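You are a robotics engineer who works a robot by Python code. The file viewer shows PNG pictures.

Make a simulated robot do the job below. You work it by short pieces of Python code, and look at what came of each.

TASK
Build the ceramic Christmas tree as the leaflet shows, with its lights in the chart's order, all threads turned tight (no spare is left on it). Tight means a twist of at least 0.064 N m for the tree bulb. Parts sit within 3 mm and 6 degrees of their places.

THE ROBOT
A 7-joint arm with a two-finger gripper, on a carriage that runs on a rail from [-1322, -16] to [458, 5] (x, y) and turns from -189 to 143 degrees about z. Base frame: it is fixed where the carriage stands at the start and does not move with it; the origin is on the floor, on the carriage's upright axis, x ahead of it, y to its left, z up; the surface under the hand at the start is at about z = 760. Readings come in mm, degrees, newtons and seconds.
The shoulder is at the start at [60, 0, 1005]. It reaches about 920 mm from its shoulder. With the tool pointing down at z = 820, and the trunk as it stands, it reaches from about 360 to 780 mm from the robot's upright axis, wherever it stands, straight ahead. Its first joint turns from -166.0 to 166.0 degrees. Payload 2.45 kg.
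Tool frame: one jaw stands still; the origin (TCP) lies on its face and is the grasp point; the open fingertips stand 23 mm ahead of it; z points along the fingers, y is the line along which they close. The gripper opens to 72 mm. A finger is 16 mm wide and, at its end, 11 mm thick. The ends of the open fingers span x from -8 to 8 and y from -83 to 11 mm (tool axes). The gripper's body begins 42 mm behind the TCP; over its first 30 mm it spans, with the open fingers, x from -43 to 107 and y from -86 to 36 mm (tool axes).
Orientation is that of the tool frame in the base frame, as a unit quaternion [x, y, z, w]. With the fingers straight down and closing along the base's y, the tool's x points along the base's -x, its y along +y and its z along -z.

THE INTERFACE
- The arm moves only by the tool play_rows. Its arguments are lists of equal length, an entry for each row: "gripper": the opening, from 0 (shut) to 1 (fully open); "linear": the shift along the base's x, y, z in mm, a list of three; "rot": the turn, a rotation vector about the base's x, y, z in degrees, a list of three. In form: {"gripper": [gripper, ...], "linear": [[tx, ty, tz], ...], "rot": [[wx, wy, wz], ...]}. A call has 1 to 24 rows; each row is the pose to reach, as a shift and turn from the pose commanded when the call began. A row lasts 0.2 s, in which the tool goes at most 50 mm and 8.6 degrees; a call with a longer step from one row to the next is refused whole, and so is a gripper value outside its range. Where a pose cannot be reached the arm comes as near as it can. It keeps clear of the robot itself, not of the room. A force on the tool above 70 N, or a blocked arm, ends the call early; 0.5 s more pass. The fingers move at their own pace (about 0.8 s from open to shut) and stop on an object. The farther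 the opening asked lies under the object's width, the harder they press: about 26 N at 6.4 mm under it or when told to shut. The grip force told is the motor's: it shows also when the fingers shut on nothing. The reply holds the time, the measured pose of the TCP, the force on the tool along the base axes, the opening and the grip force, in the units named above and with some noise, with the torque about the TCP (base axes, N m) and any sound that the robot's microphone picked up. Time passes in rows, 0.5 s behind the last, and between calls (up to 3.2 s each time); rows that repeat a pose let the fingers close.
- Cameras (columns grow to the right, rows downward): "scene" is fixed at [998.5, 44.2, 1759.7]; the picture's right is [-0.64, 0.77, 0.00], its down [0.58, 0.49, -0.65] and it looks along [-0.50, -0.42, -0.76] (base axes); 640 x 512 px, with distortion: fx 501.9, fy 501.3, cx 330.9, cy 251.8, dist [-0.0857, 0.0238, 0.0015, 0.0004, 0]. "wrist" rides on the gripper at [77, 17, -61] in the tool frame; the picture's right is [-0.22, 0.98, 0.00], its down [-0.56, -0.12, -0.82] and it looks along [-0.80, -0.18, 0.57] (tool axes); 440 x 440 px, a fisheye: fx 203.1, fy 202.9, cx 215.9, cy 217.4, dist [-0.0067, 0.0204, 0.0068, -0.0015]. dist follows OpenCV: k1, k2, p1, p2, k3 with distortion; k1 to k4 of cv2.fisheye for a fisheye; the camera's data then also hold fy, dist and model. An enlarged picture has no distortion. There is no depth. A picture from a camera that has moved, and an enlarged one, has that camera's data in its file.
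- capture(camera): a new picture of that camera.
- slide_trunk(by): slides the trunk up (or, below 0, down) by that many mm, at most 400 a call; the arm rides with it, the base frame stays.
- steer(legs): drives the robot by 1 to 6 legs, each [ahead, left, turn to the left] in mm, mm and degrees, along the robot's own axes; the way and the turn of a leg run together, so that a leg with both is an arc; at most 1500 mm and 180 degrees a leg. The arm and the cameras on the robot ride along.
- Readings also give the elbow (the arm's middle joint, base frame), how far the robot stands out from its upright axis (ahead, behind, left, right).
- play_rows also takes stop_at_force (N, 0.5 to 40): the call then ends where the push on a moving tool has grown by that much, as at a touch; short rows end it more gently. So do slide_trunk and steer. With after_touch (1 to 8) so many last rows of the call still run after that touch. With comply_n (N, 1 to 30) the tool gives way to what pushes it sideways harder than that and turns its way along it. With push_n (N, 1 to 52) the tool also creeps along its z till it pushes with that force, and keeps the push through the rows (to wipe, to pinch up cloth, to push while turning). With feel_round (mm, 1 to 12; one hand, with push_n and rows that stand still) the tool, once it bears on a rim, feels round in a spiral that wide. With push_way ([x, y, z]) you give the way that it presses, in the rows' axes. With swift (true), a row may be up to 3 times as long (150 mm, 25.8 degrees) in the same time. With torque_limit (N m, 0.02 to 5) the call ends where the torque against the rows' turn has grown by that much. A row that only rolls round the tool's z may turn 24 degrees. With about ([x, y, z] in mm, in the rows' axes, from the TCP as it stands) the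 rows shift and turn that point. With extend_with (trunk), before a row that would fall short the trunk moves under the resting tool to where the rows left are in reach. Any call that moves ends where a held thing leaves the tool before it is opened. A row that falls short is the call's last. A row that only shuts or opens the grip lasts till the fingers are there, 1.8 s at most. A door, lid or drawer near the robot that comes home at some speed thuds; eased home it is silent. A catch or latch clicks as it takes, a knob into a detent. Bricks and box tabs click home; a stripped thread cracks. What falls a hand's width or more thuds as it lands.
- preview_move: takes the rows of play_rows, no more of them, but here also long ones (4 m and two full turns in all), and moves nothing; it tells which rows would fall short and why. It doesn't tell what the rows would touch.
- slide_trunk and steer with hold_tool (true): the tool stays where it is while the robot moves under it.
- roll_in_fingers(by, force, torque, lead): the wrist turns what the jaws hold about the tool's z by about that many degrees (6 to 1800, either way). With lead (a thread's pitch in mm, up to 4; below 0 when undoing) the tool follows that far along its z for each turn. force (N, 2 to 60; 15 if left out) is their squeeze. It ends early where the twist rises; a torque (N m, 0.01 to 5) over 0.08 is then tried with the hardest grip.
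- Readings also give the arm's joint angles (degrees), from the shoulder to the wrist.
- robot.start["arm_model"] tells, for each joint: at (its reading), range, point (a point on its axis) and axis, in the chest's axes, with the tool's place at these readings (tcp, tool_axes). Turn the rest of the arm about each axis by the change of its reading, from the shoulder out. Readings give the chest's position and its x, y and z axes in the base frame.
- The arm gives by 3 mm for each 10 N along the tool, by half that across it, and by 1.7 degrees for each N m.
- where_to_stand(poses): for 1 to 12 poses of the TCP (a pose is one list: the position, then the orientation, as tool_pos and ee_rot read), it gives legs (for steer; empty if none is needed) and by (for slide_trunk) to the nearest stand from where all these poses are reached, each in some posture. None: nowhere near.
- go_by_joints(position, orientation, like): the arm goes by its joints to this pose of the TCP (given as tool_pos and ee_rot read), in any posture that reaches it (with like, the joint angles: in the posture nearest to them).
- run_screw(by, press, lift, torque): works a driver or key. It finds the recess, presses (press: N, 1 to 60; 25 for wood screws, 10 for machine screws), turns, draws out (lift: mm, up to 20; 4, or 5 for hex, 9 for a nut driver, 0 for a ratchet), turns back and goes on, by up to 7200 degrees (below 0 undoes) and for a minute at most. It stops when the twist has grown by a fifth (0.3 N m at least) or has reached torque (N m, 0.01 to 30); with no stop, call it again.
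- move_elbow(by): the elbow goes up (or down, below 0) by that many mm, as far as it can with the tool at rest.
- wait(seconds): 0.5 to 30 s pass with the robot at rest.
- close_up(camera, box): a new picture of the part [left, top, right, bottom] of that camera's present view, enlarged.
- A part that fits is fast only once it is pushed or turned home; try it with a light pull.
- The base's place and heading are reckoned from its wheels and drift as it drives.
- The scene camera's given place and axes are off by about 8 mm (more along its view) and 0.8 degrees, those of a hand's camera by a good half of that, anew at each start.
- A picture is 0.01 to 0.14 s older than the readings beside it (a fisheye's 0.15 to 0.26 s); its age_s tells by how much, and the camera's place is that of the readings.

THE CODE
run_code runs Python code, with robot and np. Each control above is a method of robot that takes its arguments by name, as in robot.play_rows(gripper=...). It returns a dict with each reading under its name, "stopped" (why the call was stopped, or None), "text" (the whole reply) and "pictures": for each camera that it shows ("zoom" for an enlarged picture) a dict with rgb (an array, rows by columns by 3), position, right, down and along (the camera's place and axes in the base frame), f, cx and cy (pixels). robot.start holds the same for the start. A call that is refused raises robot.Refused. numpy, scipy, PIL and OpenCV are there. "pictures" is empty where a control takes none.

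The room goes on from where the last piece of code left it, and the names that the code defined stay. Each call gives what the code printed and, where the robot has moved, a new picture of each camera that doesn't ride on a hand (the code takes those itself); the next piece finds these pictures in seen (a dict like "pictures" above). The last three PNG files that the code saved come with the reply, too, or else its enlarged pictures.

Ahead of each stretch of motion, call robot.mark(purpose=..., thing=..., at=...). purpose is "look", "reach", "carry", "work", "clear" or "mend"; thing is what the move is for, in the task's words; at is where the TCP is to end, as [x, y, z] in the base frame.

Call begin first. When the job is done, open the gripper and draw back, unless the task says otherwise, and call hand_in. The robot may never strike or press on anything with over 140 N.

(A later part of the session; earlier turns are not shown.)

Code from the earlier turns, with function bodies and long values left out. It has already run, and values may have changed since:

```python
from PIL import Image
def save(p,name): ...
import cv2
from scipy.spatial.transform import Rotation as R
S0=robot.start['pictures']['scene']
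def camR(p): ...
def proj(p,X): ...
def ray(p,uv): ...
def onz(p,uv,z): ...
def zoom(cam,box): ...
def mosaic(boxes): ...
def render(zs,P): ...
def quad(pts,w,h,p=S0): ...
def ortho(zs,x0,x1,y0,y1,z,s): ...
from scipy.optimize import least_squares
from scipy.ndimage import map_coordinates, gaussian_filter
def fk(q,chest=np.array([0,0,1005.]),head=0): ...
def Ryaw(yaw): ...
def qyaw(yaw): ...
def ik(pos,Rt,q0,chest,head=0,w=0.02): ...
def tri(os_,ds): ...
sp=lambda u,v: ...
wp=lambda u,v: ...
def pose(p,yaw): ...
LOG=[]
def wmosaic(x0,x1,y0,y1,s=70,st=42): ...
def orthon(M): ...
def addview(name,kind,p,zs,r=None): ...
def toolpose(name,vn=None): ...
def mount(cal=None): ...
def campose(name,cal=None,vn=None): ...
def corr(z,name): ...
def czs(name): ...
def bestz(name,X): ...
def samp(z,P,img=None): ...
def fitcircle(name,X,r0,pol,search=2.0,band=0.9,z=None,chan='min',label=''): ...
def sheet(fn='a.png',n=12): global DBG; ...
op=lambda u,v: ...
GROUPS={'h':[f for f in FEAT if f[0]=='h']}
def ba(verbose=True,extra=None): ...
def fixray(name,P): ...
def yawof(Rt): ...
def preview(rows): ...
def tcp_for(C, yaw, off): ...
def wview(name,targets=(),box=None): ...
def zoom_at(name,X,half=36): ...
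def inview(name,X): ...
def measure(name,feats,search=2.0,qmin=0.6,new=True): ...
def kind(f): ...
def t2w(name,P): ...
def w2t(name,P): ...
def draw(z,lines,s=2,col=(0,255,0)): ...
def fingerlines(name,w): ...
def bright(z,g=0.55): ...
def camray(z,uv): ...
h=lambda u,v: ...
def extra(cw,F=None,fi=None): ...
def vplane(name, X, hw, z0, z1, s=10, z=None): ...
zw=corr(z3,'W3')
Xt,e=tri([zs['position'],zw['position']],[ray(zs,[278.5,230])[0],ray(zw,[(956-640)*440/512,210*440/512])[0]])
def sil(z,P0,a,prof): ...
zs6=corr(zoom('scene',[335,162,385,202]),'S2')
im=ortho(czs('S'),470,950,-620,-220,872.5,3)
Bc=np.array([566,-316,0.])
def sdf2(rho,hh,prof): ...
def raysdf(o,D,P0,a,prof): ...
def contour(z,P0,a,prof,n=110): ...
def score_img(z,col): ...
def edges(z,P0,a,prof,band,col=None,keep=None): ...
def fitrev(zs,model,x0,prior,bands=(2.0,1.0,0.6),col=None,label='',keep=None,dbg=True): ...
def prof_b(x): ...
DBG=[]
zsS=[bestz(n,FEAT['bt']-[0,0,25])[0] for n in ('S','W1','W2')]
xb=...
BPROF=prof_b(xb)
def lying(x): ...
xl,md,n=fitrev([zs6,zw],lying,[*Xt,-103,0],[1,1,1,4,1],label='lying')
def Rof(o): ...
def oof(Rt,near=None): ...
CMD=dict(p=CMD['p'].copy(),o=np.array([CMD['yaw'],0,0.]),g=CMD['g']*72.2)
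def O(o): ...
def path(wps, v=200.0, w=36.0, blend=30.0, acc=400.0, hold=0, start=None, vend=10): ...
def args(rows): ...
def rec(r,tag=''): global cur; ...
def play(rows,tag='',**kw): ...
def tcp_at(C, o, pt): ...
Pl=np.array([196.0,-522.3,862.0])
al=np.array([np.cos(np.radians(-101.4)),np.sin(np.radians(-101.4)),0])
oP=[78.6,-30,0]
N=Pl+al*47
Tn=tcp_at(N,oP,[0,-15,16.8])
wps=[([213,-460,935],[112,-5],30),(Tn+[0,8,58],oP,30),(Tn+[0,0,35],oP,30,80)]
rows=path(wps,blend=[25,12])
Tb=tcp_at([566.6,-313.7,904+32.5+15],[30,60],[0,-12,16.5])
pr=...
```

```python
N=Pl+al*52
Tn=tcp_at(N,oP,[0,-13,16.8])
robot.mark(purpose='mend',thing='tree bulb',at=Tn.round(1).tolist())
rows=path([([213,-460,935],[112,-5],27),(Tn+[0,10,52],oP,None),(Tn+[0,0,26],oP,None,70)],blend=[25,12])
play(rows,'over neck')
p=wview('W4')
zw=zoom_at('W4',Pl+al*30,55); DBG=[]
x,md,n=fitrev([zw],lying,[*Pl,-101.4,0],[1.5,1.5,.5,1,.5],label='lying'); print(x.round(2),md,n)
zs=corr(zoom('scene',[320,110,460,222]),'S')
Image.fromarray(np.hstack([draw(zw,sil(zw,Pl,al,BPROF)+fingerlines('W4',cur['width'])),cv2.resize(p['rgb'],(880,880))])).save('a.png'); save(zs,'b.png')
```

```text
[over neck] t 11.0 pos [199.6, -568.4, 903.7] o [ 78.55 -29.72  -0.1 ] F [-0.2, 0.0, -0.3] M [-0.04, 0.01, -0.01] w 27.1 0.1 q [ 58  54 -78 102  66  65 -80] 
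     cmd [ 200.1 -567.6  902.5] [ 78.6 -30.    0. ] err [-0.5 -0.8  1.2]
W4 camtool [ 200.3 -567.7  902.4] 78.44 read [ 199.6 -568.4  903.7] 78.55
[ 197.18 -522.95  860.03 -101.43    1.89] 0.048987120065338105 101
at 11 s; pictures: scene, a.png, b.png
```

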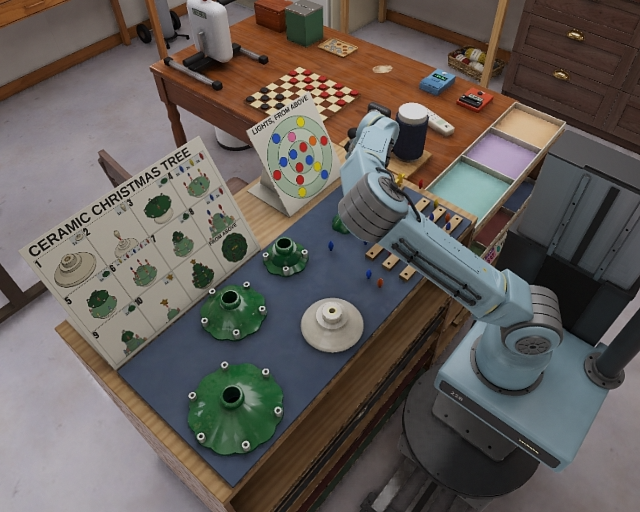

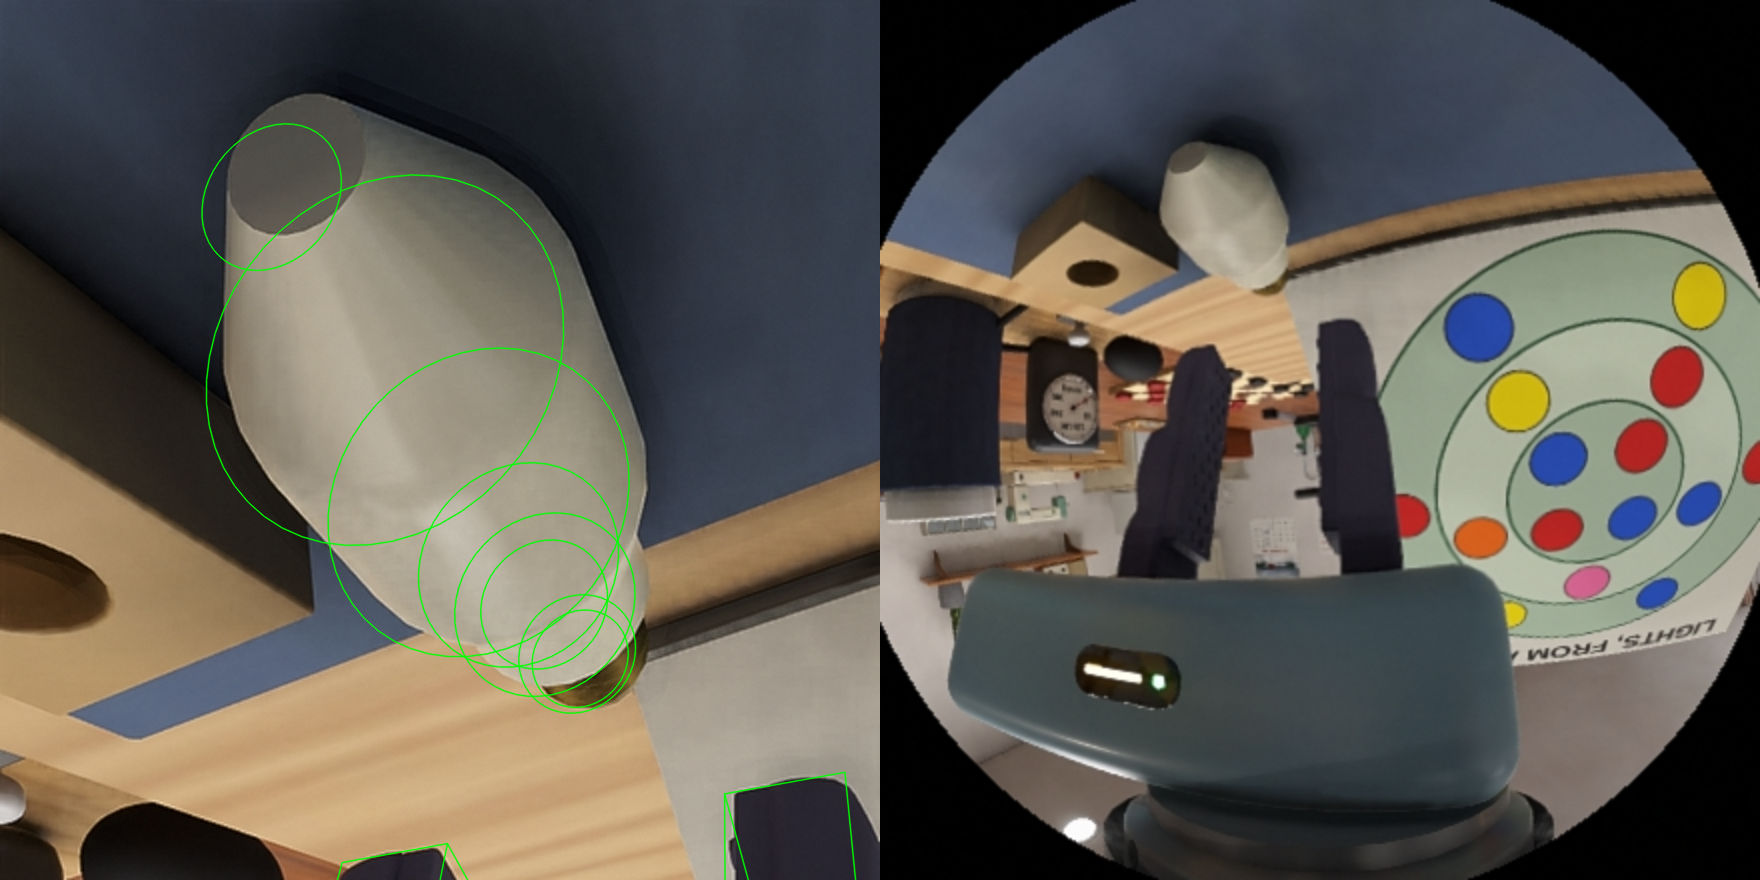

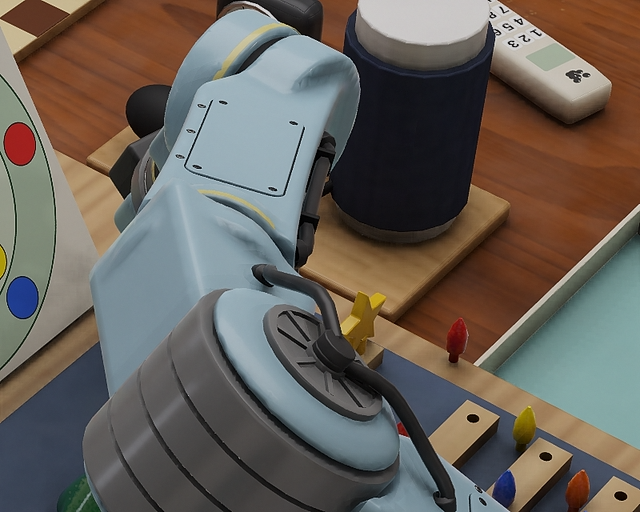

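```python
p=wview('W4b'); print(p['age_s'])
zw=zoom_at('W4b',Pl+al*30,55); DBG=[]
x,md,n=fitrev([zw],lying,[*Pl,-101.4,0],[1.5,1.5,1.5,1,1.5],label='lying'); print(x.round(2),md,n)
measure('W4b',['blk'],search=4); sheet('a.png') if False else None
DBG=[]
```

```text
W4b camtool [ 200.3 -567.7  902.4] 78.44 read [ 199.6 -568.4  903.7] 78.55
0.166
[ 197.18 -522.95  860.01 -101.43    1.91] 0.0508743104458977 101
blk [2.37 0.67] 6.75 1.0 |
at 11 s; pictures: 196_zoom.png, 197_zoom.png
```

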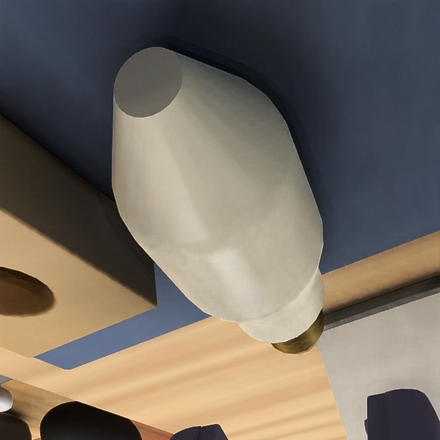

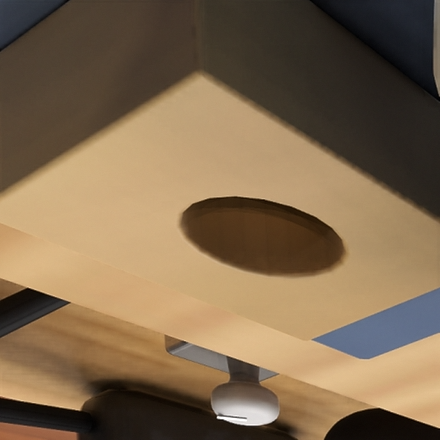

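```python
OBS.pop(('W4b','blk'),None)
Pl=Pl+[0.7,-0.2,0]; N=Pl+al*52
Tn=tcp_at(N,oP,[0,-13,16.8])
r=play(path([(Tn,oP,None,24)],hold=1),'down',stop_at_force=4)
p=wview('W5')
zw=zoom_at('W5',Pl+al*30,55); DBG=[]
x,md,n=fitrev([zw],lying,[*Pl,-101.4,0],[1.5,1.5,1.5,1,1.5],label='lying'); print(x.round(2),md,n)
P0,a,_=lying(x); print('thread in tool',w2t('W5',P0+a*46),w2t('W5',Pl+al*46))
Image.fromarray(np.hstack([draw(zw,sil(zw,Pl,al,BPROF)+fingerlines('W5',cur['width'])),cv2.resize(p['rgb'],(880,880))])).save('a.png')
```

```text
[down] t 12.7 pos [199.6, -566.6, 876.0] o [ 78.57 -29.81  -0.02] F [-0.5, 0.3, 0.0] M [0.0, 0.02, -0.01] w 27.1 0.0 q [ 59  56 -75 104  70  63 -82] 
     cmd [ 200.8 -567.8  876.5] [ 78.6 -30.    0. ] err [-1.2  1.2 -0.5]
W5 camtool [ 200.8 -566.1  876.3] 78.45 read [ 199.6 -566.6  876. ] 78.57
[ 196.25 -522.47  858.57 -101.25    1.83] 0.05576338996364196 104
thread in tool [  4.76143907 -12.43727616  15.810466  ] [  3.82107154 -12.10913815  14.09133779]
at 13 s; pictures: scene, a.png
```

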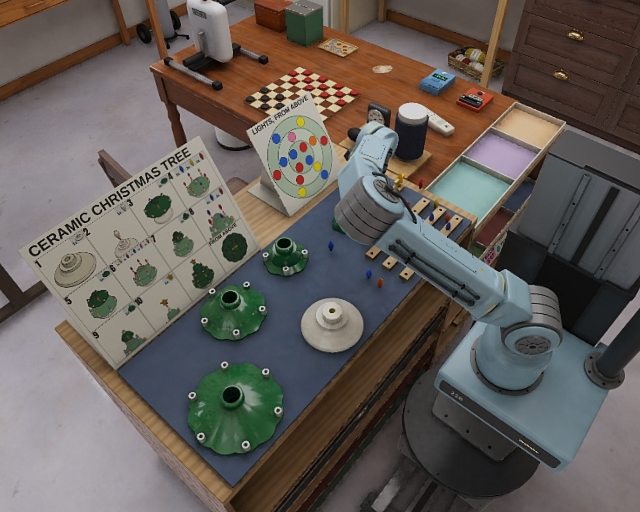

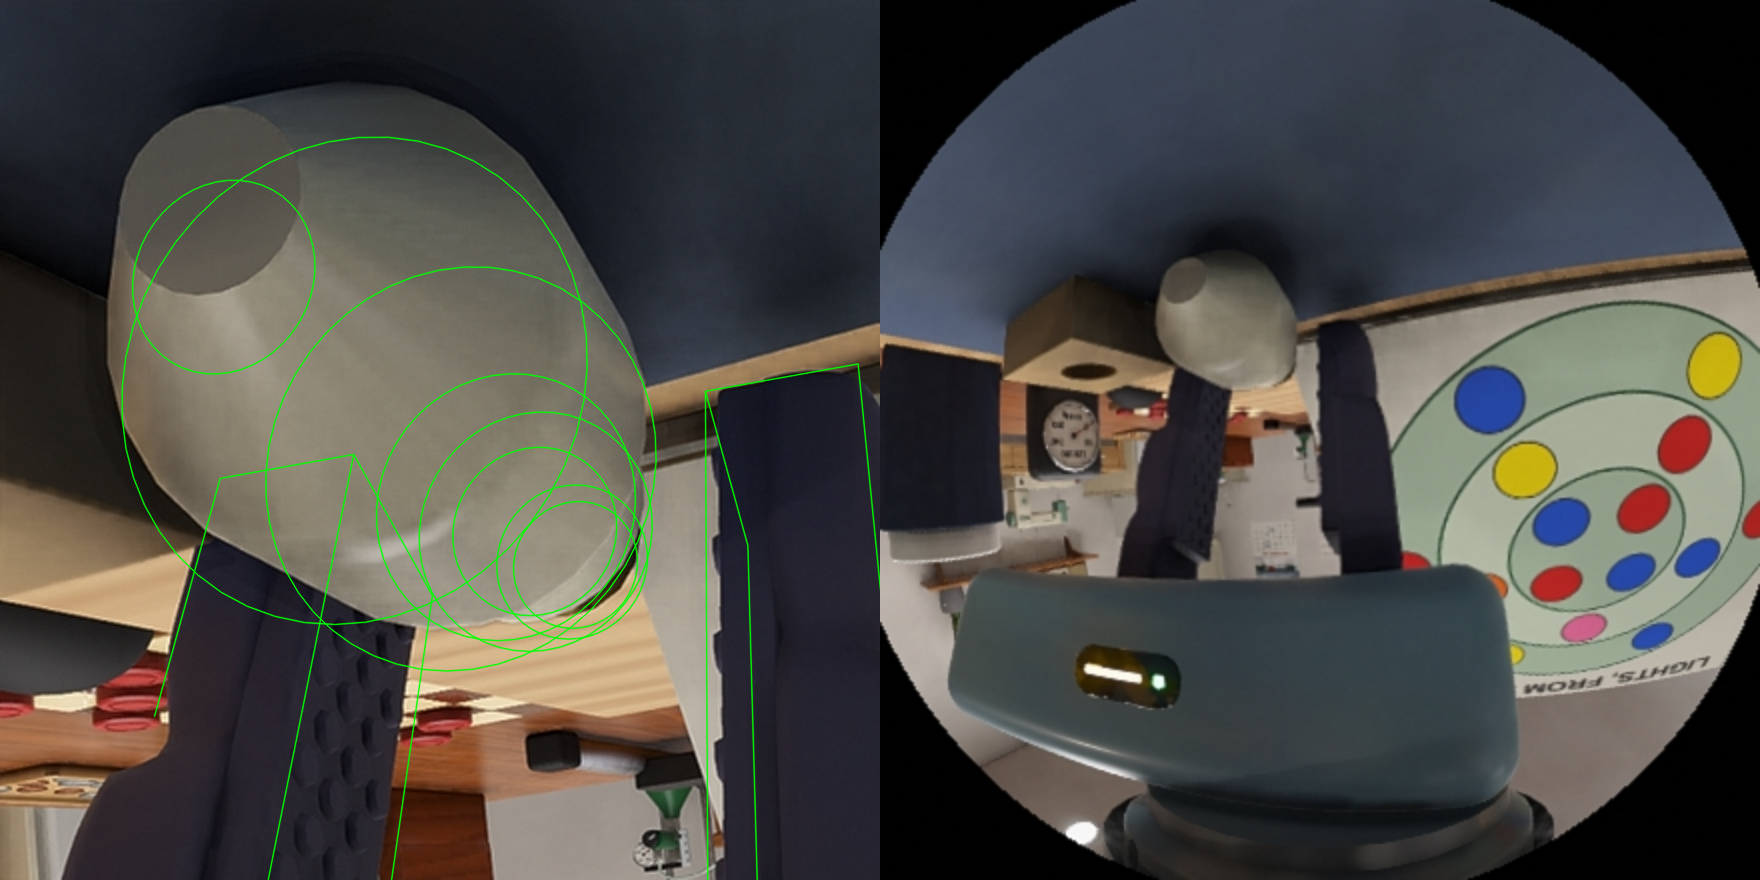

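```python
ty=Rof(oP)[:,1]
T1=CMD['p']-ty*5.8
rows=np.vstack([path([(T1,None,20,20)]),np.r_[T1,oP,8],np.r_[T1,oP,8],np.r_[T1,oP,8]])
r=play(rows,'pinch')
p=wview('W6'); zw=zoom_at('W6',Pl+al*30,55); DBG=[]
x,md,n=fitrev([zw],lying,x,[1.5,1.5,1.5,3,3],label='lying'); print(x.round(2),md,n)
P0,a,_=lying(x); print('thread in tool',w2t('W6',P0+a*46), 'axis',a@toolpose('W6')[1])
Image.fromarray(draw(zw,sil(zw,P0,a,BPROF),s=1)).save('a.png')
```

```text
[pinch] t 14.9 pos [194.3, -566.5, 876.6] o [ 78.55 -29.72  -0.1 ] F [0.4, 0.6, 1.1] M [0.0, -0.02, 0.02] w 10.5 10.7 q [ 60  56 -75 104  70  63 -83] 
     > mean force: [-0.18, 0.08, -0.01]
     cmd [ 195.1 -566.7  876.5] [ 78.6 -30.    0. ] err [-0.8  0.2  0.1]
W6 camtool [ 194.5 -566.   875.2] 78.46 read [ 194.3 -566.5  876.6] 78.55
[ 195.63 -518.18  861.07  -97.42   -1.97] 0.060651361682899516 105
thread in tool [ 9.45066692 -5.14500956 13.4946896 ] axis [-0.84787633  0.06904607  0.52567896]
at 15 s; pictures: scene, a.png
```

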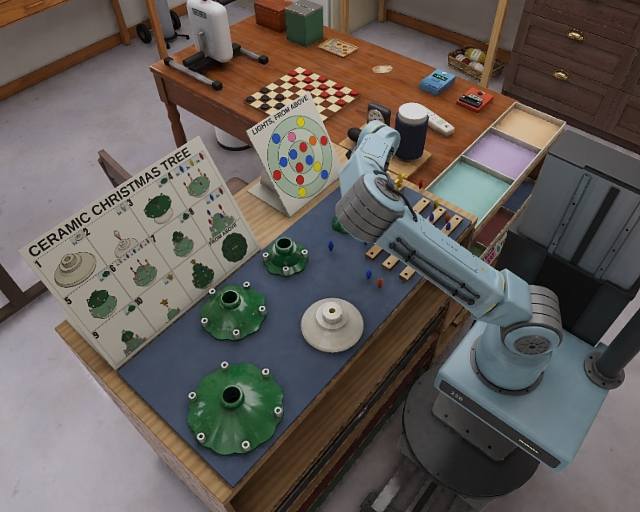

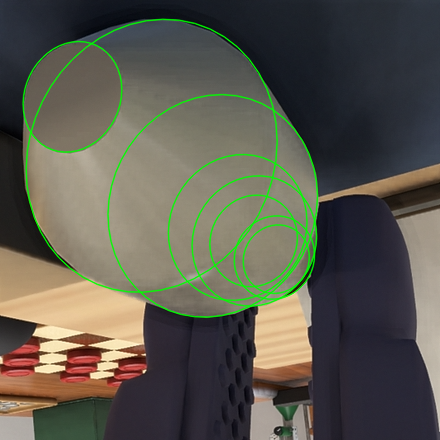

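```python
T2=CMD['p']+np.array([18,-3.5,0.8])
r=play(path([(T2,None,None,22)],hold=1),'slide')
p=wview('W7'); x0=x+np.array([18,-3.5,0.8,0,0]); zw=zoom_at('W7',lying(x0)[0]+al*30,55); DBG=[]
x,md,n=fitrev([zw],lying,x0,[1.5,1.5,1.5,3,3],label='lying'); print(x.round(2),md,n)
P0,a,_=lying(x); print('thread in tool',w2t('W7',P0+a*46), 'axis',a@toolpose('W7')[1])
Image.fromarray(np.hstack([draw(zw,sil(zw,P0,a,BPROF),s=1),p['rgb']])).save('a.png')
```

```text
[slide] t 16.4 pos [210.6, -568.7, 877.1] o [ 78.55 -29.72  -0.1 ] F [0.3, 0.1, -1.1] M [0.02, -0.02, 0.01] w 10.5 10.9 q [ 57  56 -76 104  70  63 -80] 
     cmd [ 213.1 -570.2  877.3] [ 78.6 -30.    0. ] err [-2.5  1.5 -0.2]
W7 camtool [ 211.6 -569.2  877.1] 78.37 read [ 210.6 -568.7  877.1] 78.55
[ 212.61 -520.9   862.26  -97.76   -1.92] 0.06022977069560653 107
thread in tool [ 9.43264232 -5.1843615  13.45613636] axis [-0.84902484  0.06403202  0.5244585 ]
at 16 s; pictures: scene, a.png
```

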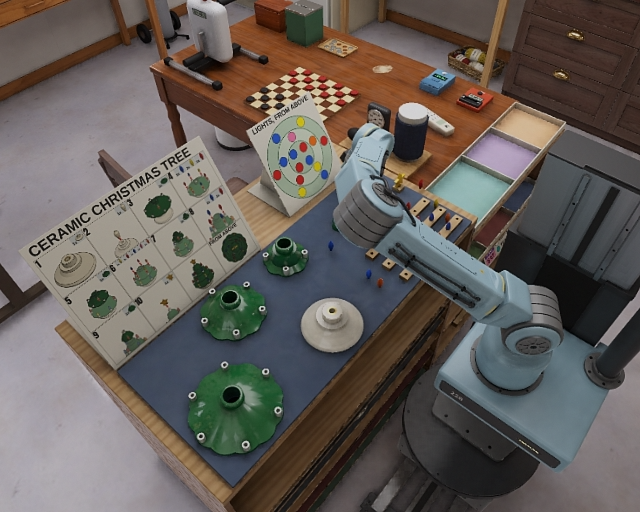

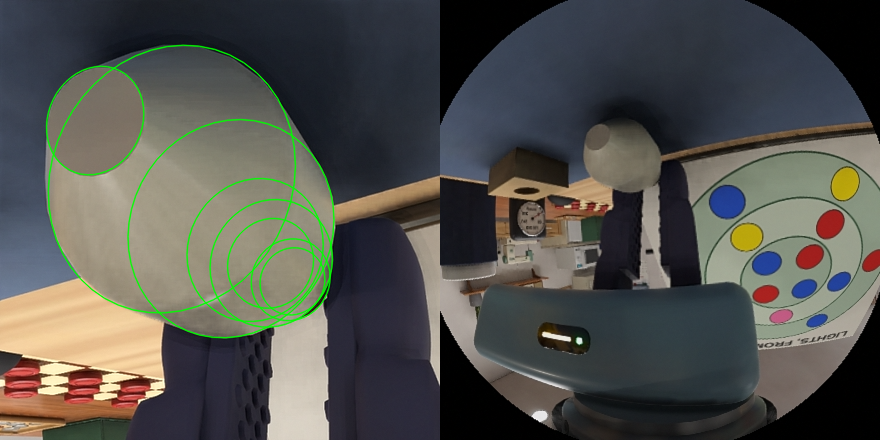

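```python
T3=CMD['p']+[0,0,-1.0]
rows=np.vstack([np.r_[T3,oP,8],np.r_[T3,oP,39],np.r_[T3,oP,39]])
oP=[81.5,-30,0]
rows=np.vstack([rows,path([(T3+ty*12.0+[0,0,0.5],oP,39,40)],start=dict(p=T3,o=rows[0,3:6],g=39),hold=1)])
r=play(rows,'open')
p=wview('W8'); x0=x+np.array([0,0,-2,0,3]); zw=zoom_at('W8',lying(x0)[0]+al*30,55); DBG=[]
x,md,n=fitrev([zw],lying,x0,[2.5,2.5,2.5,4,3],bands=(3,2,1,.6),label='lying'); print(x.round(2),md,n)
P0,a,_=lying(x); print('centre in tool',w2t('W8',P0+a*19), 'axis',a@toolpose('W8')[1])
Image.fromarray(np.hstack([draw(zw,sil(zw,P0,a,BPROF),s=1),p['rgb']])).save('a.png')
```

```text
[open] t 18.3 pos [224.1, -572.1, 875.8] o [ 81.17 -29.82  -0.09] F [-0.7, -0.3, 0.0] M [0.01, -0.02, -0.02] w 39.0 0.0 q [ 56  56 -75 104  70  63 -82] 
     cmd [ 224.9 -572.5  876.8] [ 81.5 -30.    0. ] err [-0.8  0.4 -1. ]
W8 camtool [ 224.7 -571.3  876.5] 81.11 read [ 224.1 -572.1  875.8] 81.17
[ 214.55 -520.74  858.92  -98.37    1.59] 0.047857203576250354 106
centre in tool [ 34.16862292 -17.4388966   -0.37607848] axis [-0.88141004  0.00737852  0.47229429]
at 18 s; pictures: scene, a.png
```

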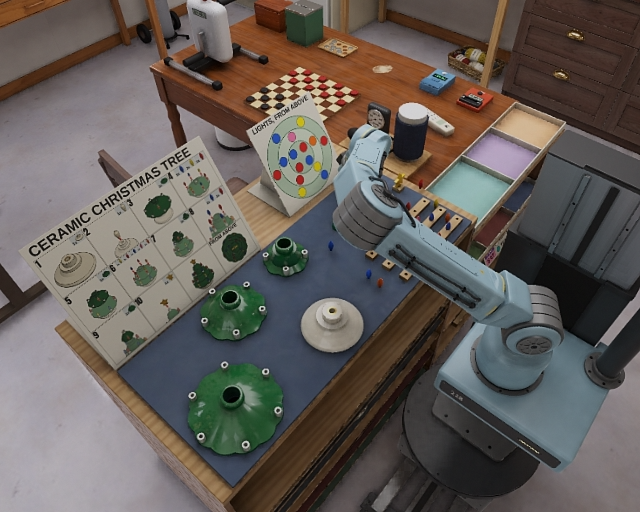

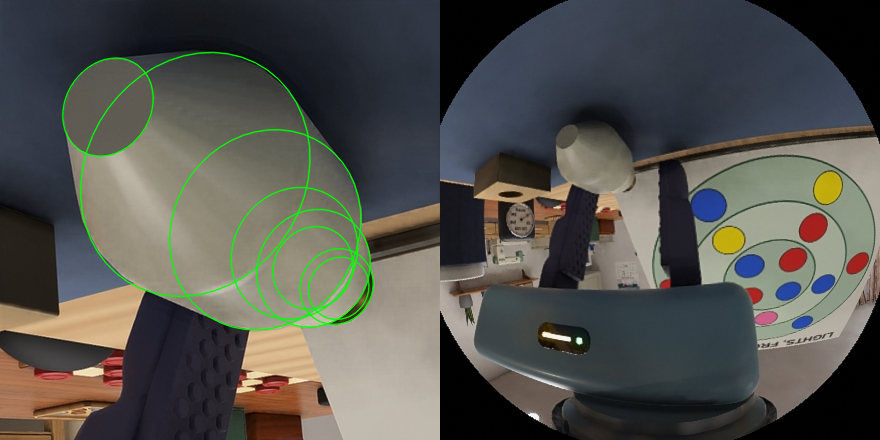

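```python
Rt=Rof(oP); d=Rt@np.array([34.2,1.0,-16.9]); d[2]=-1.5; print(d)
r=play(path([(CMD['p']+d,None,None,24)],hold=1),'along',stop_at_force=4)
p=wview('W9'); zw=zoom_at('W9',lying(x)[0]+al*20,55); DBG=[]
x,md,n=fitrev([zw],lying,x,[1.5,1.5,1.5,2,2],label='lying'); print(x.round(2),md,n)
P0,a,_=lying(x); print('centre in tool',w2t('W9',P0+a*19), 'axis',a@toolpose('W9')[1])
Image.fromarray(np.hstack([draw(zw,sil(zw,P0,a,BPROF)+fingerlines('W9',cur['width']),s=1),p['rgb']])).save('a.png')
```

```text
[ 6.6158347  37.50211453 -1.5       ]
[along] t 20.5 pos [230.9, -536.0, 875.4] o [ 81.35 -29.82  -0.04] F [-0.6, -0.1, 0.1] M [0.01, 0.01, 0.01] w 39.0 0.1 q [ 53  53 -76 112  72  61 -87] 
     cmd [ 231.5 -535.   875.3] [ 81.5 -30.    0. ] err [-0.6 -1.   0.1]
W9 camtool [ 230.9 -534.5  875.4] 81.25 read [ 230.9 -536.   875.4] 81.35
[ 213.52 -519.4   859.5   -98.31    1.43] 0.06903943354090458 81
centre in tool [  2.5311406  -19.48902639  16.34060765] axis [-0.87957814  0.00642145  0.47571111]
at 21 s; pictures: scene, a.png
```

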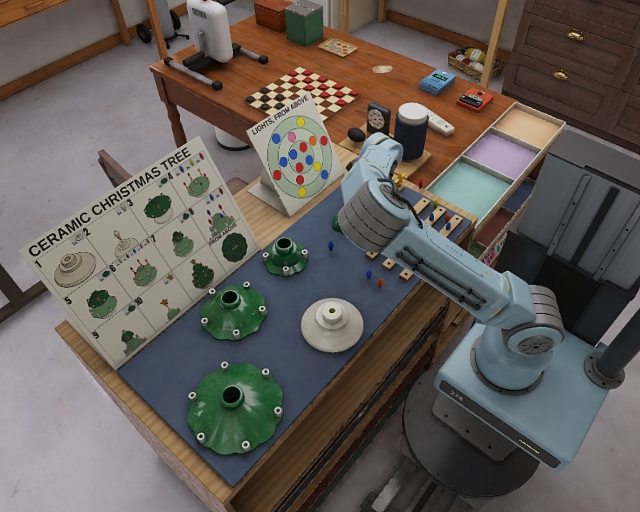

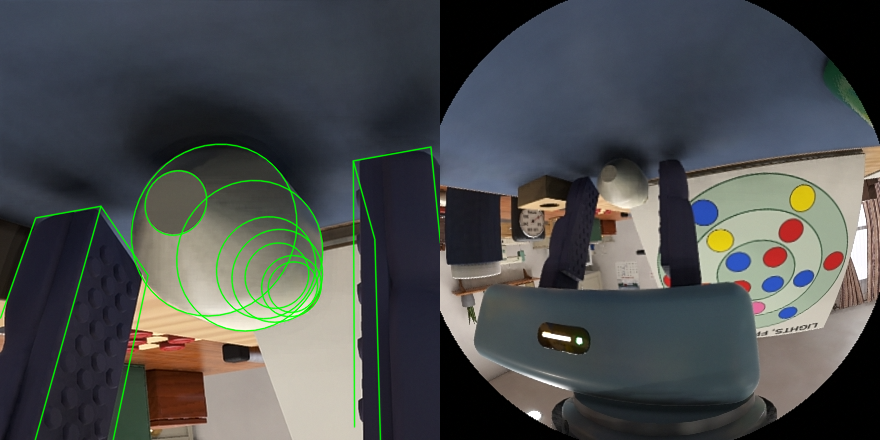

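```python
T1=CMD['p']+Rt@np.array([1.9,-7.5,-1.1])
rows=np.vstack([path([(T1,None,30,25)]),np.r_[T1,oP,18],np.r_[T1,oP,18],np.r_[T1,oP,18]])
r=play(rows,'grip')
def inhand(name,x0,prof,prior=(2,1.5,2,5,5),half=55,col=None,hmid=20,bands=(2,1,.6),keep=None):
    # x: top point in tool frame, axis tilt about tool y (deg, + toward tool -x) and sideways (deg, toward +y)
    tp,Rt=toolpose(name)
    def ax(x):
        t,s=np.radians(x[3:5]); return np.array([-np.sin(t)*np.cos(s),np.sin(s),np.cos(t)*np.cos(s)])
    mod=lambda x:(tp+Rt@x[:3],Rt@ax(x),prof)
    P0,a,_=mod(np.array(x0,float)); z=zoom_at(name,P0+a*hmid,half)
    x,md,n=fitrev([z],mod,x0,prior,label=name,col=col,bands=bands,keep=keep); print('in hand: top',x[:3].round(2),'tilts',x[3:].round(2),'tip',(x[:3]+ax(x)*prof[-1][0]).round(2),round(md,2),n)
    return x,ax(x)
p=wview('W10'); DBG=[]
xh,ah=inhand('W10',[17.3,-11.5,8.3,61.5,0],BPROF); sheet(n=2)
```

```text
[grip] t 22.5 pos [224.1, -531.5, 875.3] o [ 81.35 -29.67  -0.03] F [0.0, -0.5, 0.2] M [0.0, -0.01, 0.0] w 22.3 15.4 q [ 54  52 -76 113  72  61 -88] 
     > mean force: [-0.06, 0.11, 0.11]
     cmd [ 224.4 -531.8  875.4] [ 81.5 -30.    0. ] err [-0.3  0.3 -0.1]
W10 camtool [ 224.9 -530.3  874.4] 81.11 read [ 224.1 -531.5  875.3] 81.35
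in hand: top [ 14.67 -11.3    9.47] tilts [62.75 -0.11] tip [-31.04 -11.39  33.01] 0.08 76
at 23 s; pictures: scene, a.png
```

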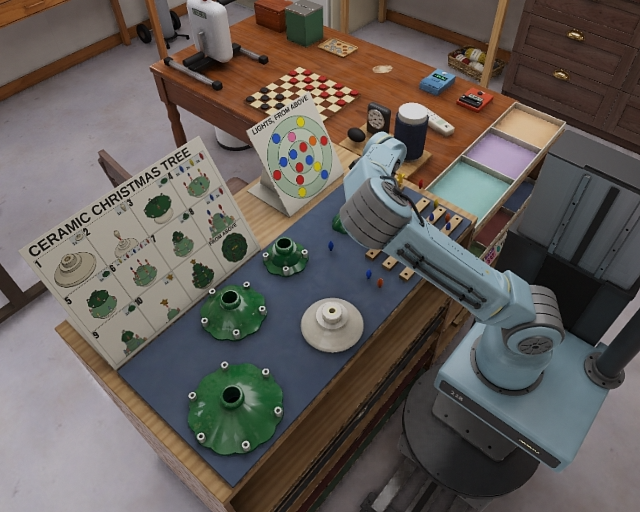

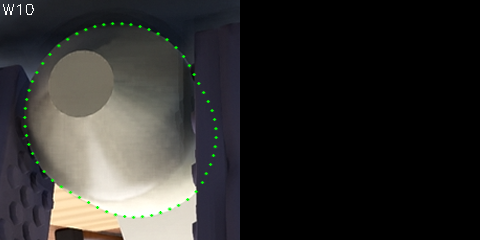

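```python
FEAT['bh']=np.array([566.6,-313.7,903.7]); measure('S',['bh'],new=False); DBG=[]
tipT=np.array([-29.8,-11.3,32.9]); oB=[35,62,0]
Tb=tcp_at(FEAT['bh']+[0,0,20],oB,tipT); print(Tb)
robot.mark(purpose='carry',thing='tree bulb',at=(Tb-[0,0,28]).round(1).tolist())
rows=path([(CMD['p']+[0,4,55],[81,-27],None,110),([360,-450,1010],[62,15],None),(Tb+[-12,-8,36],[37,58],None),(Tb,oB,None,70)],blend=[25,60,20],hold=1)
preview(rows)
play(rows,'carry bulb')
p=wview('W11'); addview('S3','scene',S0,[])
Image.fromarray(cv2.resize(p['rgb'],(880,880))).save('a.png')
zs=zoom_at('S3',FEAT['bh']+[0,0,35],42); save(zs,'b.png')
```

```text
bh [-0.1 -0. ] 6.47 1.0 | 
[ 560.74602981 -331.59374691  965.45745268]
21 rows; every row is in reach
[carry bulb] t 26.9 pos [561.3, -332.1, 965.5] o [34.4  62.    0.39] F [0.2, 0.2, 0.4] M [0.02, -0.01, 0.01] w 22.3 14.9 q [ 34  36 -61 115  13 141 -30] 
     cmd [ 560.7 -331.6  965.5] [35. 62.  0.] err [ 0.6 -0.5  0. ]
W11 camtool [ 560.5 -330.6  966. ] 34.14 read [ 561.3 -332.1  965.5] 34.4
at 27 s; pictures: scene, a.png, b.png
```

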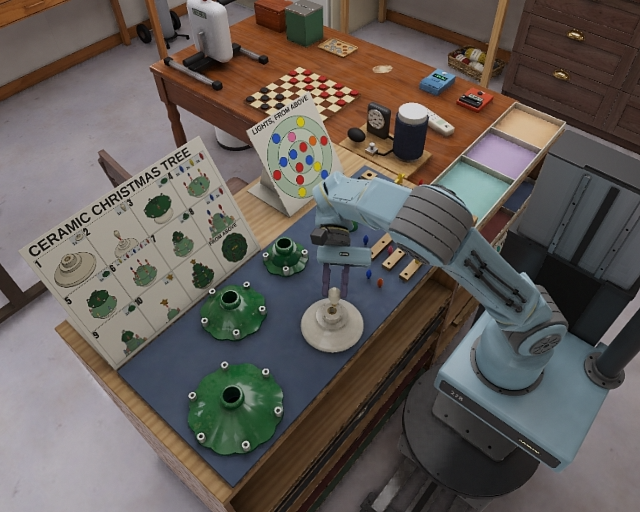

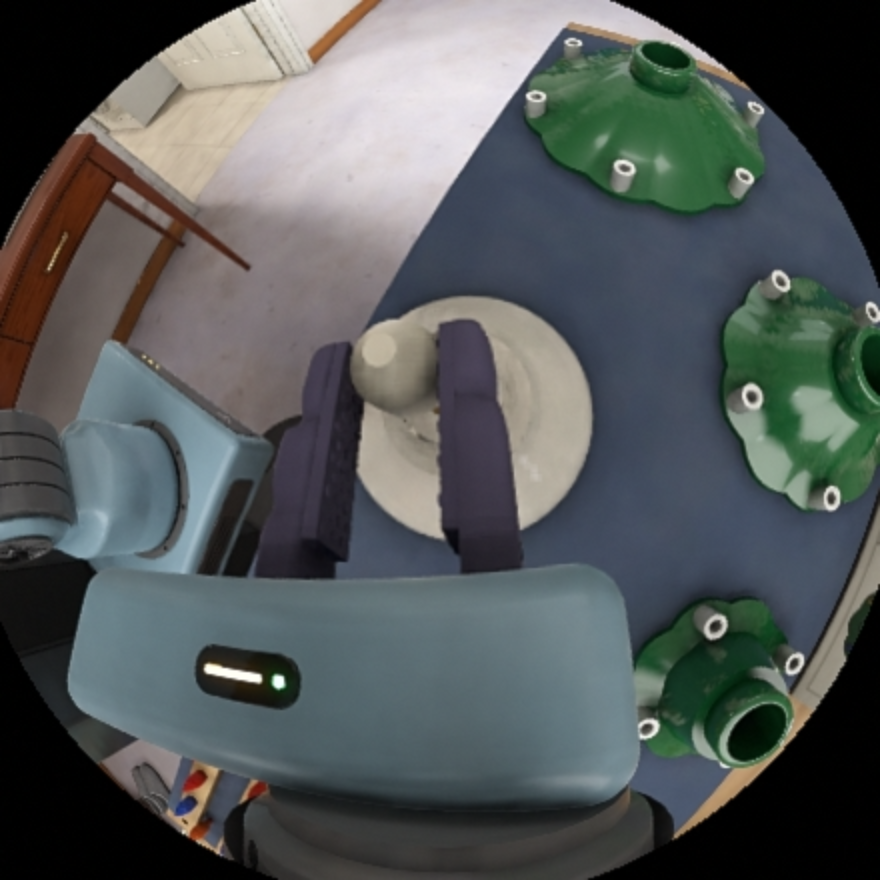

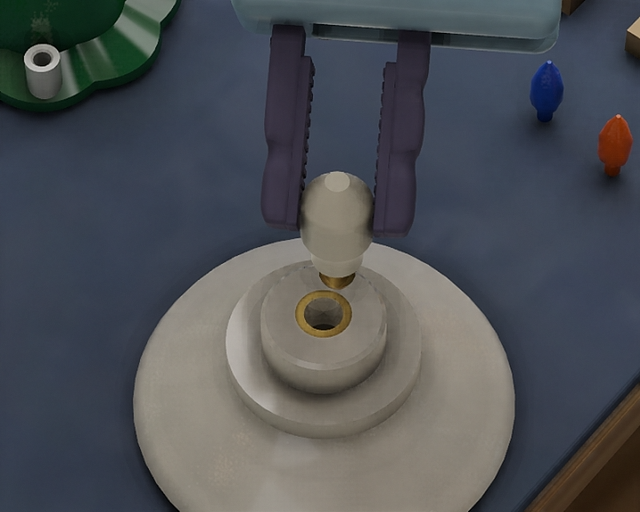

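```python
oq=lambda u,v:np.array([470+u/3,-220-v/3,872.7])
for f,uv in dict(t1a=(930,122),t1b=(1178,118),t1c=(1304,330),t1d=(1184,547),t1e=(937,551),t1f=(809,339)).items(): FEAT[f]=oq(*uv)
so_=campose('S')[0]
for f,uv,c in (('t1n',(1036,382),None),('t2n',(594,887),None)):
    d=oq(*uv)-so_; FEAT[f]=so_+d*(907.7-so_[2])/d[2]
T1=['t1a','t1b','t1c','t1d','t1e','t1f']; T2=GROUPS['t2']; T3=GROUPS['t3']; GROUPS['t1']=T1
measure('S',T1+['t1n','t2n'],new=False)
def inview(name,X):
    v=VIEWS[name]; uv=proj(corr(v['pic'],name),X)[0]
    if v['kind']=='scene': return 5<uv[0]<635 and 5<uv[1]<507
    return np.hypot(uv[0]-216,uv[1]-217)<232 and 3<uv[0]<436 and 3<uv[1]<430 and (uv[1]<283 or uv[0]>322)
measure('W11',T1+T2+T3+['t1n','t3n'],search=8)
sheet()
s=ba(extra=extra); print(extra(CAL['wrist']).round(2))
```

```text
t1a [-0.1  -0.21] 6.57 1.0 | t1b [-0.32 -0.13] 6.58 1.0 | t1c [ 0.08 -0.25] 6.58 1.0 | t1d [ 0.05 -0.  ] 6.58 1.0 | t1e [-0.13 -0.1 ] 6.57 1.0 | t1f [0.15 0.08] 6.57 1.0 | t1n [ 0.   -0.13] 15.89 1.0 | t2n [-0.06  0.2 ] 15.82 1.0 | 
t1a [ 5.47 -3.25] 6.61 0.97 | t1b [ 5.85 -3.21] 6.88 0.9 | t1c X | t1d [ 6.18 -3.79] 6.83 0.83 | t1e [ 5.46 -3.48] 6.74 0.94 | t1f [ 5.48 -3.19] 6.6 1.0 | t2a [ 4.71 -3.36] 6.59 1.0 | t2b [ 4.86 -3.57] 6.61 1.0 | t2c [ 4.53 -3.53] 6.61 0.97 | t2e [ 5.16 -3.96] 6.86 0.68 | t3b [ 4.26 -3.12] 6.57 0.97 | t3c [ 4.25 -3.3 ] 6.71 0.99 | t3d X | t1n [ 5.81 -3.28] 15.68 0.76 | t3n [ 4.08 -2.91] 15.69 1.0 | 
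scene [ 1.43  7.37 -4.23  0.1  -0.5   0.51] [1.25 1.57 1.78 0.08 0.06 0.08]
wrist [-4.34 -2.83  3.06  0.11 -0.35  0.45] [0.33 0.2  0.49 0.06 0.05 0.07]
  S 31 rms 0.03 max 0.06 h12 [0. 0. 0. 0. 0. 0.]
  W1 20 rms 0.06 max 0.12 t2d [-0.06  0.08  0.47 -0.03  0.    0.03]
  W2 10 rms 0.06 max 0.13 t2a [ 0.3  -0.12 -0.81 -0.   -0.   -0.05]
  W11 13 rms 0.08 max 0.14 t1e [-0.22  0.04  0.12 -0.02 -0.01 -0.02]
[-0.83  0.05 -0.24  0.57 -0.72  0.05 -0.53  0.85  0.25  0.26  0.12]
at 27 s; pictures: a.png
```

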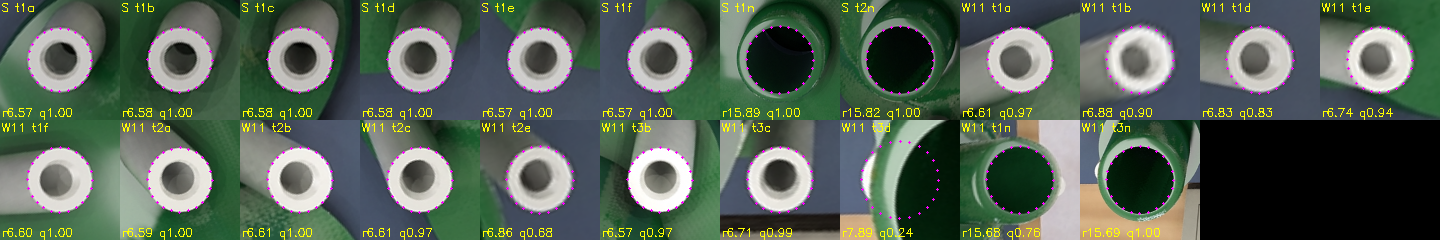

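```python
for f in FEAT: print(f,FEAT[f].round(1),end='; ')
print()
zS=[z for z in czs('S')]; zbS=bestz('S',FEAT['bh']-[0,0,40])[0]
zbW=zoom_at('W11',FEAT['bh']+[4,-2,-50],72)
zbS3=corr(VIEWS['S3']['zs'][0],'S3')
BASEP=[(0,63),(1,65),(6,65),(12,58)]
xB,md,n=fitrev([zbS,zbW],lambda x:(x[:3],np.array([0,0,1.]),[(0,x[3]),(x[4],x[3]),(x[4]+8,x[3]-6)]),[570,-316,849,65.5,3],[5,5,3,2,2],bands=(4,2,1,.6),label='base'); print(xB.round(2),md,n)
o,Rc=campose('S'); d=Rc.T@OBS[('S','bh')]['ray']; X,e=tri([o,xB[:3]],[d,np.array([0,0,1.])]); print('hole',X,e)
tp,Rt=toolpose('W11')
def ax(x):
    t,s=np.radians(x[3:5]); return np.array([-np.sin(t)*np.cos(s),np.sin(s),np.cos(t)*np.cos(s)])
zh=zoom_at('W11',t2w('W11',[0,-11,17])[0],42)
xh,md,n=fitrev([zbS3,zh],lambda x:(tp+Rt@x[:3],Rt@ax(x),BPROF),[15,-11.3,9.5,62,0],[2,1,2,4,3],label='held'); print(xh.round(2),md,n)
print('tip tool',xh[:3]+ax(xh)*51.7,'world',tp+Rt@(xh[:3]+ax(xh)*51.7),'axis',Rt@ax(xh))
sheet(n=4)
```

```text
h00 [ 141.9 -272.8  859.6]; h05 [ 367.2 -270.1  859.6]; h10 [ 142.4 -320.9  859.6]; h12 [ 232.6 -319.8  859.6]; h14 [ 322.6 -318.8  859.6]; h15 [ 367.7 -318.3  859.6]; h20 [ 143.  -369.   859.6]; h21 [ 188.1 -368.4  859.6]; h24 [ 323.2 -366.8  859.6]; h25 [ 368.3 -366.3  859.6]; blk [ 155.  -538.2  861.4]; top [ 328.7 -480.   901.7]; t3a [ 473.1 -482.6  870.5]; t3b [ 536.8 -481.8  870.5]; t3c [ 537.6 -545.5  870.5]; t2a [ 647.1 -445.5  870.4]; t2b [ 722.5 -444.6  870.4]; t2c [ 624.6 -517.5  870.4]; t2d [ 686.1 -561.1  870.4]; t2e [ 746.6 -516.   870.4]; t3n [ 505.3 -514.   905.6]; t3d [ 474.  -546.3  870.5]; bt [ 202.2 -458.4  900.7]; bh [ 571.2 -315.6  902.2]; t1a [ 786.3 -263.5  870.4]; t1b [ 869.4 -262.5  870.4]; t1c [ 911.9 -334.   870.4]; t1d [ 871.2 -406.5  870.4]; t1e [ 788.  -407.5  870.4]; t1f [ 745.6 -336.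   870.4]; t1n [ 828.7 -334.9  905.6]; t2n [ 686.1 -495.7  907.5]; 
[ 571.97 -314.97  850.61   65.9     1.29] 0.05641959122523878 163
hole [ 571.96846182 -314.96766409  903.61708268] [np.float64(0.003745311734289497), np.float64(0.003745311734216575)]
[ 13.98 -11.35   9.2   60.66   0.4 ] 0.09723041737524052 148
tip tool [-31.08360197 -10.99677171  34.53082997] world [ 567.34525656 -313.02900769  922.25038189] axis [ 0.0202172   0.01156777 -0.99972869]
at 27 s; pictures: a.png
```

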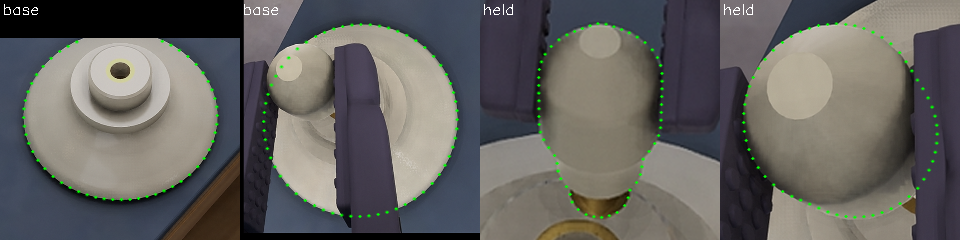

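```python
FEAT['bh']=X.copy(); BASE=X.copy()
tipT=xh[:3]+ax(xh)*51.7
tipW=tp+Rt@tipT
d=BASE+[0,0,3.5]-tipW
o2=[35,61.3,0]
Tn=CMD['p']+d+(Rof(CMD['o'])@tipT-Rof(o2)@tipT)
play(path([(Tn+[0,0,8],o2,None,40),(Tn,o2,None,25)],blend=4,hold=1),'over socket')
p=wview('W12'); addview('S4','scene',S0,[])
measure('W12',['t1a','t1f','t1e','t2a','t2b','t2c','t3b','t3c'],search=3); DBG=[]
s=ba(extra=extra)
def held2(wn,sn,x0):
    tp,Rt=toolpose(wn); zh=zoom_at(wn,t2w(wn,[0,-11,17])[0],42); zs=zoom_at(sn,FEAT['bh']+[0,0,20],42)
    xh,md,n=fitrev([zs,zh],lambda x:(tp+Rt@x[:3],Rt@ax(x),BPROF),x0,[1.5,1,1.5,2,2],label='held'); print(xh.round(2),md,n)
    tw=tp+Rt@(xh[:3]+ax(xh)*51.7); print('tip world',tw,'axis',Rt@ax(xh)); return xh,tw,zs
xh,tipW,zs=held2('W12','S4',xh)
zbW=zoom_at('W12',FEAT['bh']+[0,0,-50],78)
xB,md,n=fitrev([bestz('S',FEAT['bh']-[0,0,40])[0],zbW],lambda x:(x[:3],np.array([0,0,1.]),[(0,x[3]),(x[4],x[3]),(x[4]+8,x[3]-6)]),xB,[5,5,3,2,2],label='base'); print(xB.round(2),md,n)
sheet(n=4); save(zs,'b.png')
```

```text
[over socket] t 27.9 pos [565.1, -333.0, 951.2] o [34.64 61.45  0.27] F [-0.2, 0.1, 0.2] M [0.06, 0.0, 0.01] w 22.3 15.7 q [ 33  38 -61 116  14 140 -31] 
     cmd [ 565.8 -333.2  950.5] [35.  61.3  0. ] err [-0.7  0.2  0.7]
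W12 camtool [ 565.2 -332.5  950.9] 34.67 read [ 565.1 -333.   951.2] 34.64
t1a [-0.74  0.8 ] 6.66 0.96 | t1f [-0.8   0.53] 6.66 1.0 | t1e [-0.51  0.49] 6.78 0.9 | t2a [-0.95  0.14] 6.64 1.0 | t2b [-0.66  0.36] 6.75 0.94 | t2c [-0.97 -0.09] 6.66 0.97 | t3b [-1.33  0.  ] 6.65 0.97 | t3c [-1.25 -0.28] 6.77 1.0 | 
scene [-0.43  6.93 -5.27  0.09 -0.51  0.52] [1.22 1.51 1.7  0.07 0.06 0.07]
wrist [-4.27 -2.84  2.95  0.11 -0.35  0.44] [0.31 0.19 0.47 0.06 0.05 0.06]
  S 31 rms 0.03 max 0.06 h12 [0. 0. 0. 0. 0. 0.]
  W1 20 rms 0.06 max 0.12 t2d [-0.02  0.01  0.47 -0.03 -0.    0.04]
  W2 10 rms 0.06 max 0.13 t2a [ 0.21 -0.05 -0.54 -0.   -0.01 -0.04]
  W11 13 rms 0.08 max 0.12 t1d [-1.02  0.25  0.31 -0.02  0.   -0.01]
  W12 8 rms 0.07 max 0.14 t2b [ 0.41 -0.21 -0.26  0.01 -0.01 -0.02]
[ 14.27 -11.2    8.9   61.29   0.23] 0.10677893212811096 159
tip world [ 571.40582423 -315.41951507  907.38126703] axis [ 0.00411248  0.00028794 -0.9999915 ]
[ 571.08 -314.79  851.57   65.83    0.84] 0.05247098000196773 162
at 28 s; pictures: scene, a.png, b.png
```

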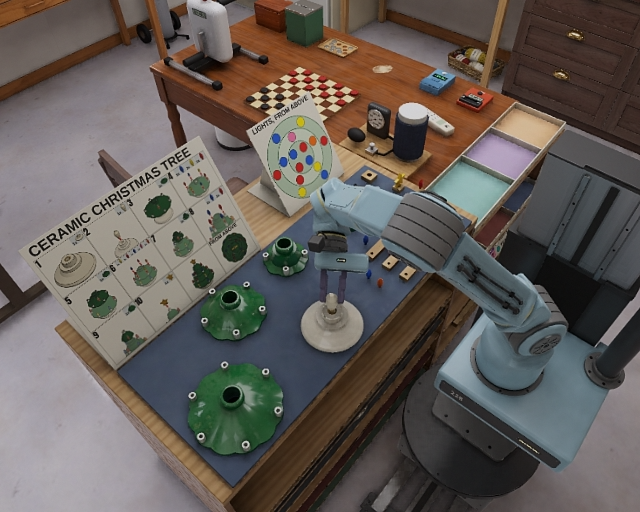

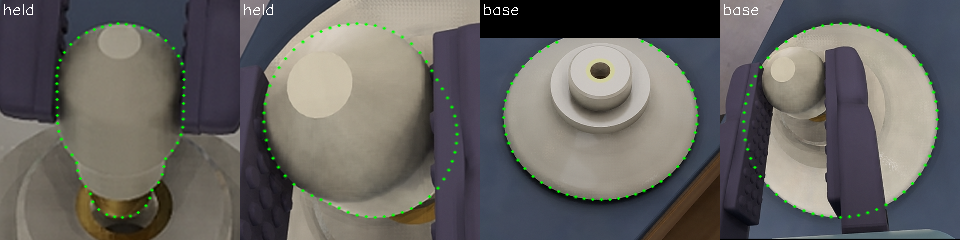

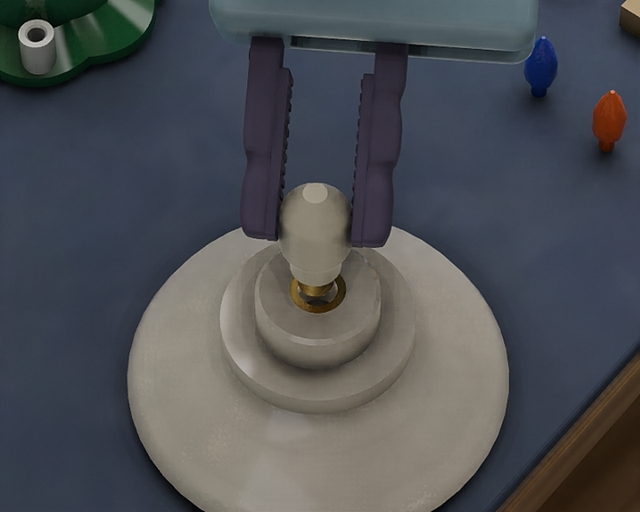

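```python
BASE=np.array([571.1,-314.8,903.6])
def resync(r=None,keep_xy=True):
    r=r or cur; p=np.array(r['tool_pos'])
    if keep_xy: CMD['p']=np.array([CMD['p'][0],CMD['p'][1],p[2]])
    else: CMD['p']=p
P1=CMD['p']+[-0.4,0.7,0]
rows=np.array([np.r_[P1+[0,0,-dz],CMD['o'],CMD['g']] for dz in np.arange(1.5,16.6,1.5)])
r=play(rows,'insert',stop_at_force=3)
if r['stopped']: resync()
zs=zoom_at('S4',FEAT['bh']+[0,0,20],42); save(zs,'b.png'); print(r['text'])
```

```text
[insert] t 29.5 pos [564.5, -332.0, 944.4] o [34.39 61.41  0.42] F [0.6, -0.6, -0.7] M [-0.02, 0.01, -0.02] w 22.3 15.4 q [ 34  39 -60 116  15 140 -32] STOP: stopped in row 5: the force on the tool changed by as much as was asked; the commanded pose now lies on the row's line, as far along as the tool got
     > stopped in row 5: the force on the tool changed by as much as was asked; the commanded pose now lies on the row's line, as far along as the tool got
     cmd [ 565.4 -332.5  934. ] [35.  61.3  0. ] err [-0.9  0.5 10.4]
time_s: 29.5
tool_pos: [564.5, -332.0, 944.4]
ee_rot: [0.821, 0.256, 0.487, -0.154]
wrist_force: [0.6, -0.6, -0.7]
moment: [-0.02, 0.01, -0.02]
width: 22.3
grasp_force: 15.4
joint angles: [33.6, 38.8, -60.4, 116.0, 15.1, 139.5, -31.5]
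elbow: [538.4, -172.3, 1210.2]
joints allow a turn about the tool's z of: [220.0, -180.0]
trunk travel left (down, up): [-388.0, 202.0]
robot x, y, heading: [273.3, 4.4, 0.1]
stands out: [396.0, 1806.0, 219.0, 488.0]
chest position: [273.2, 3.6, 906.4]
chest axes: [[1.0, 0.0014, 0.0], [-0.0014, 1.0, 0.0001], [0.0, -0.0001, 1.0]]
stopped in row 5: the force on the tool changed by as much as was asked; the commanded pose now lies on the row's line, as far along as the tool got
at 30 s; pictures: scene, b.png
```

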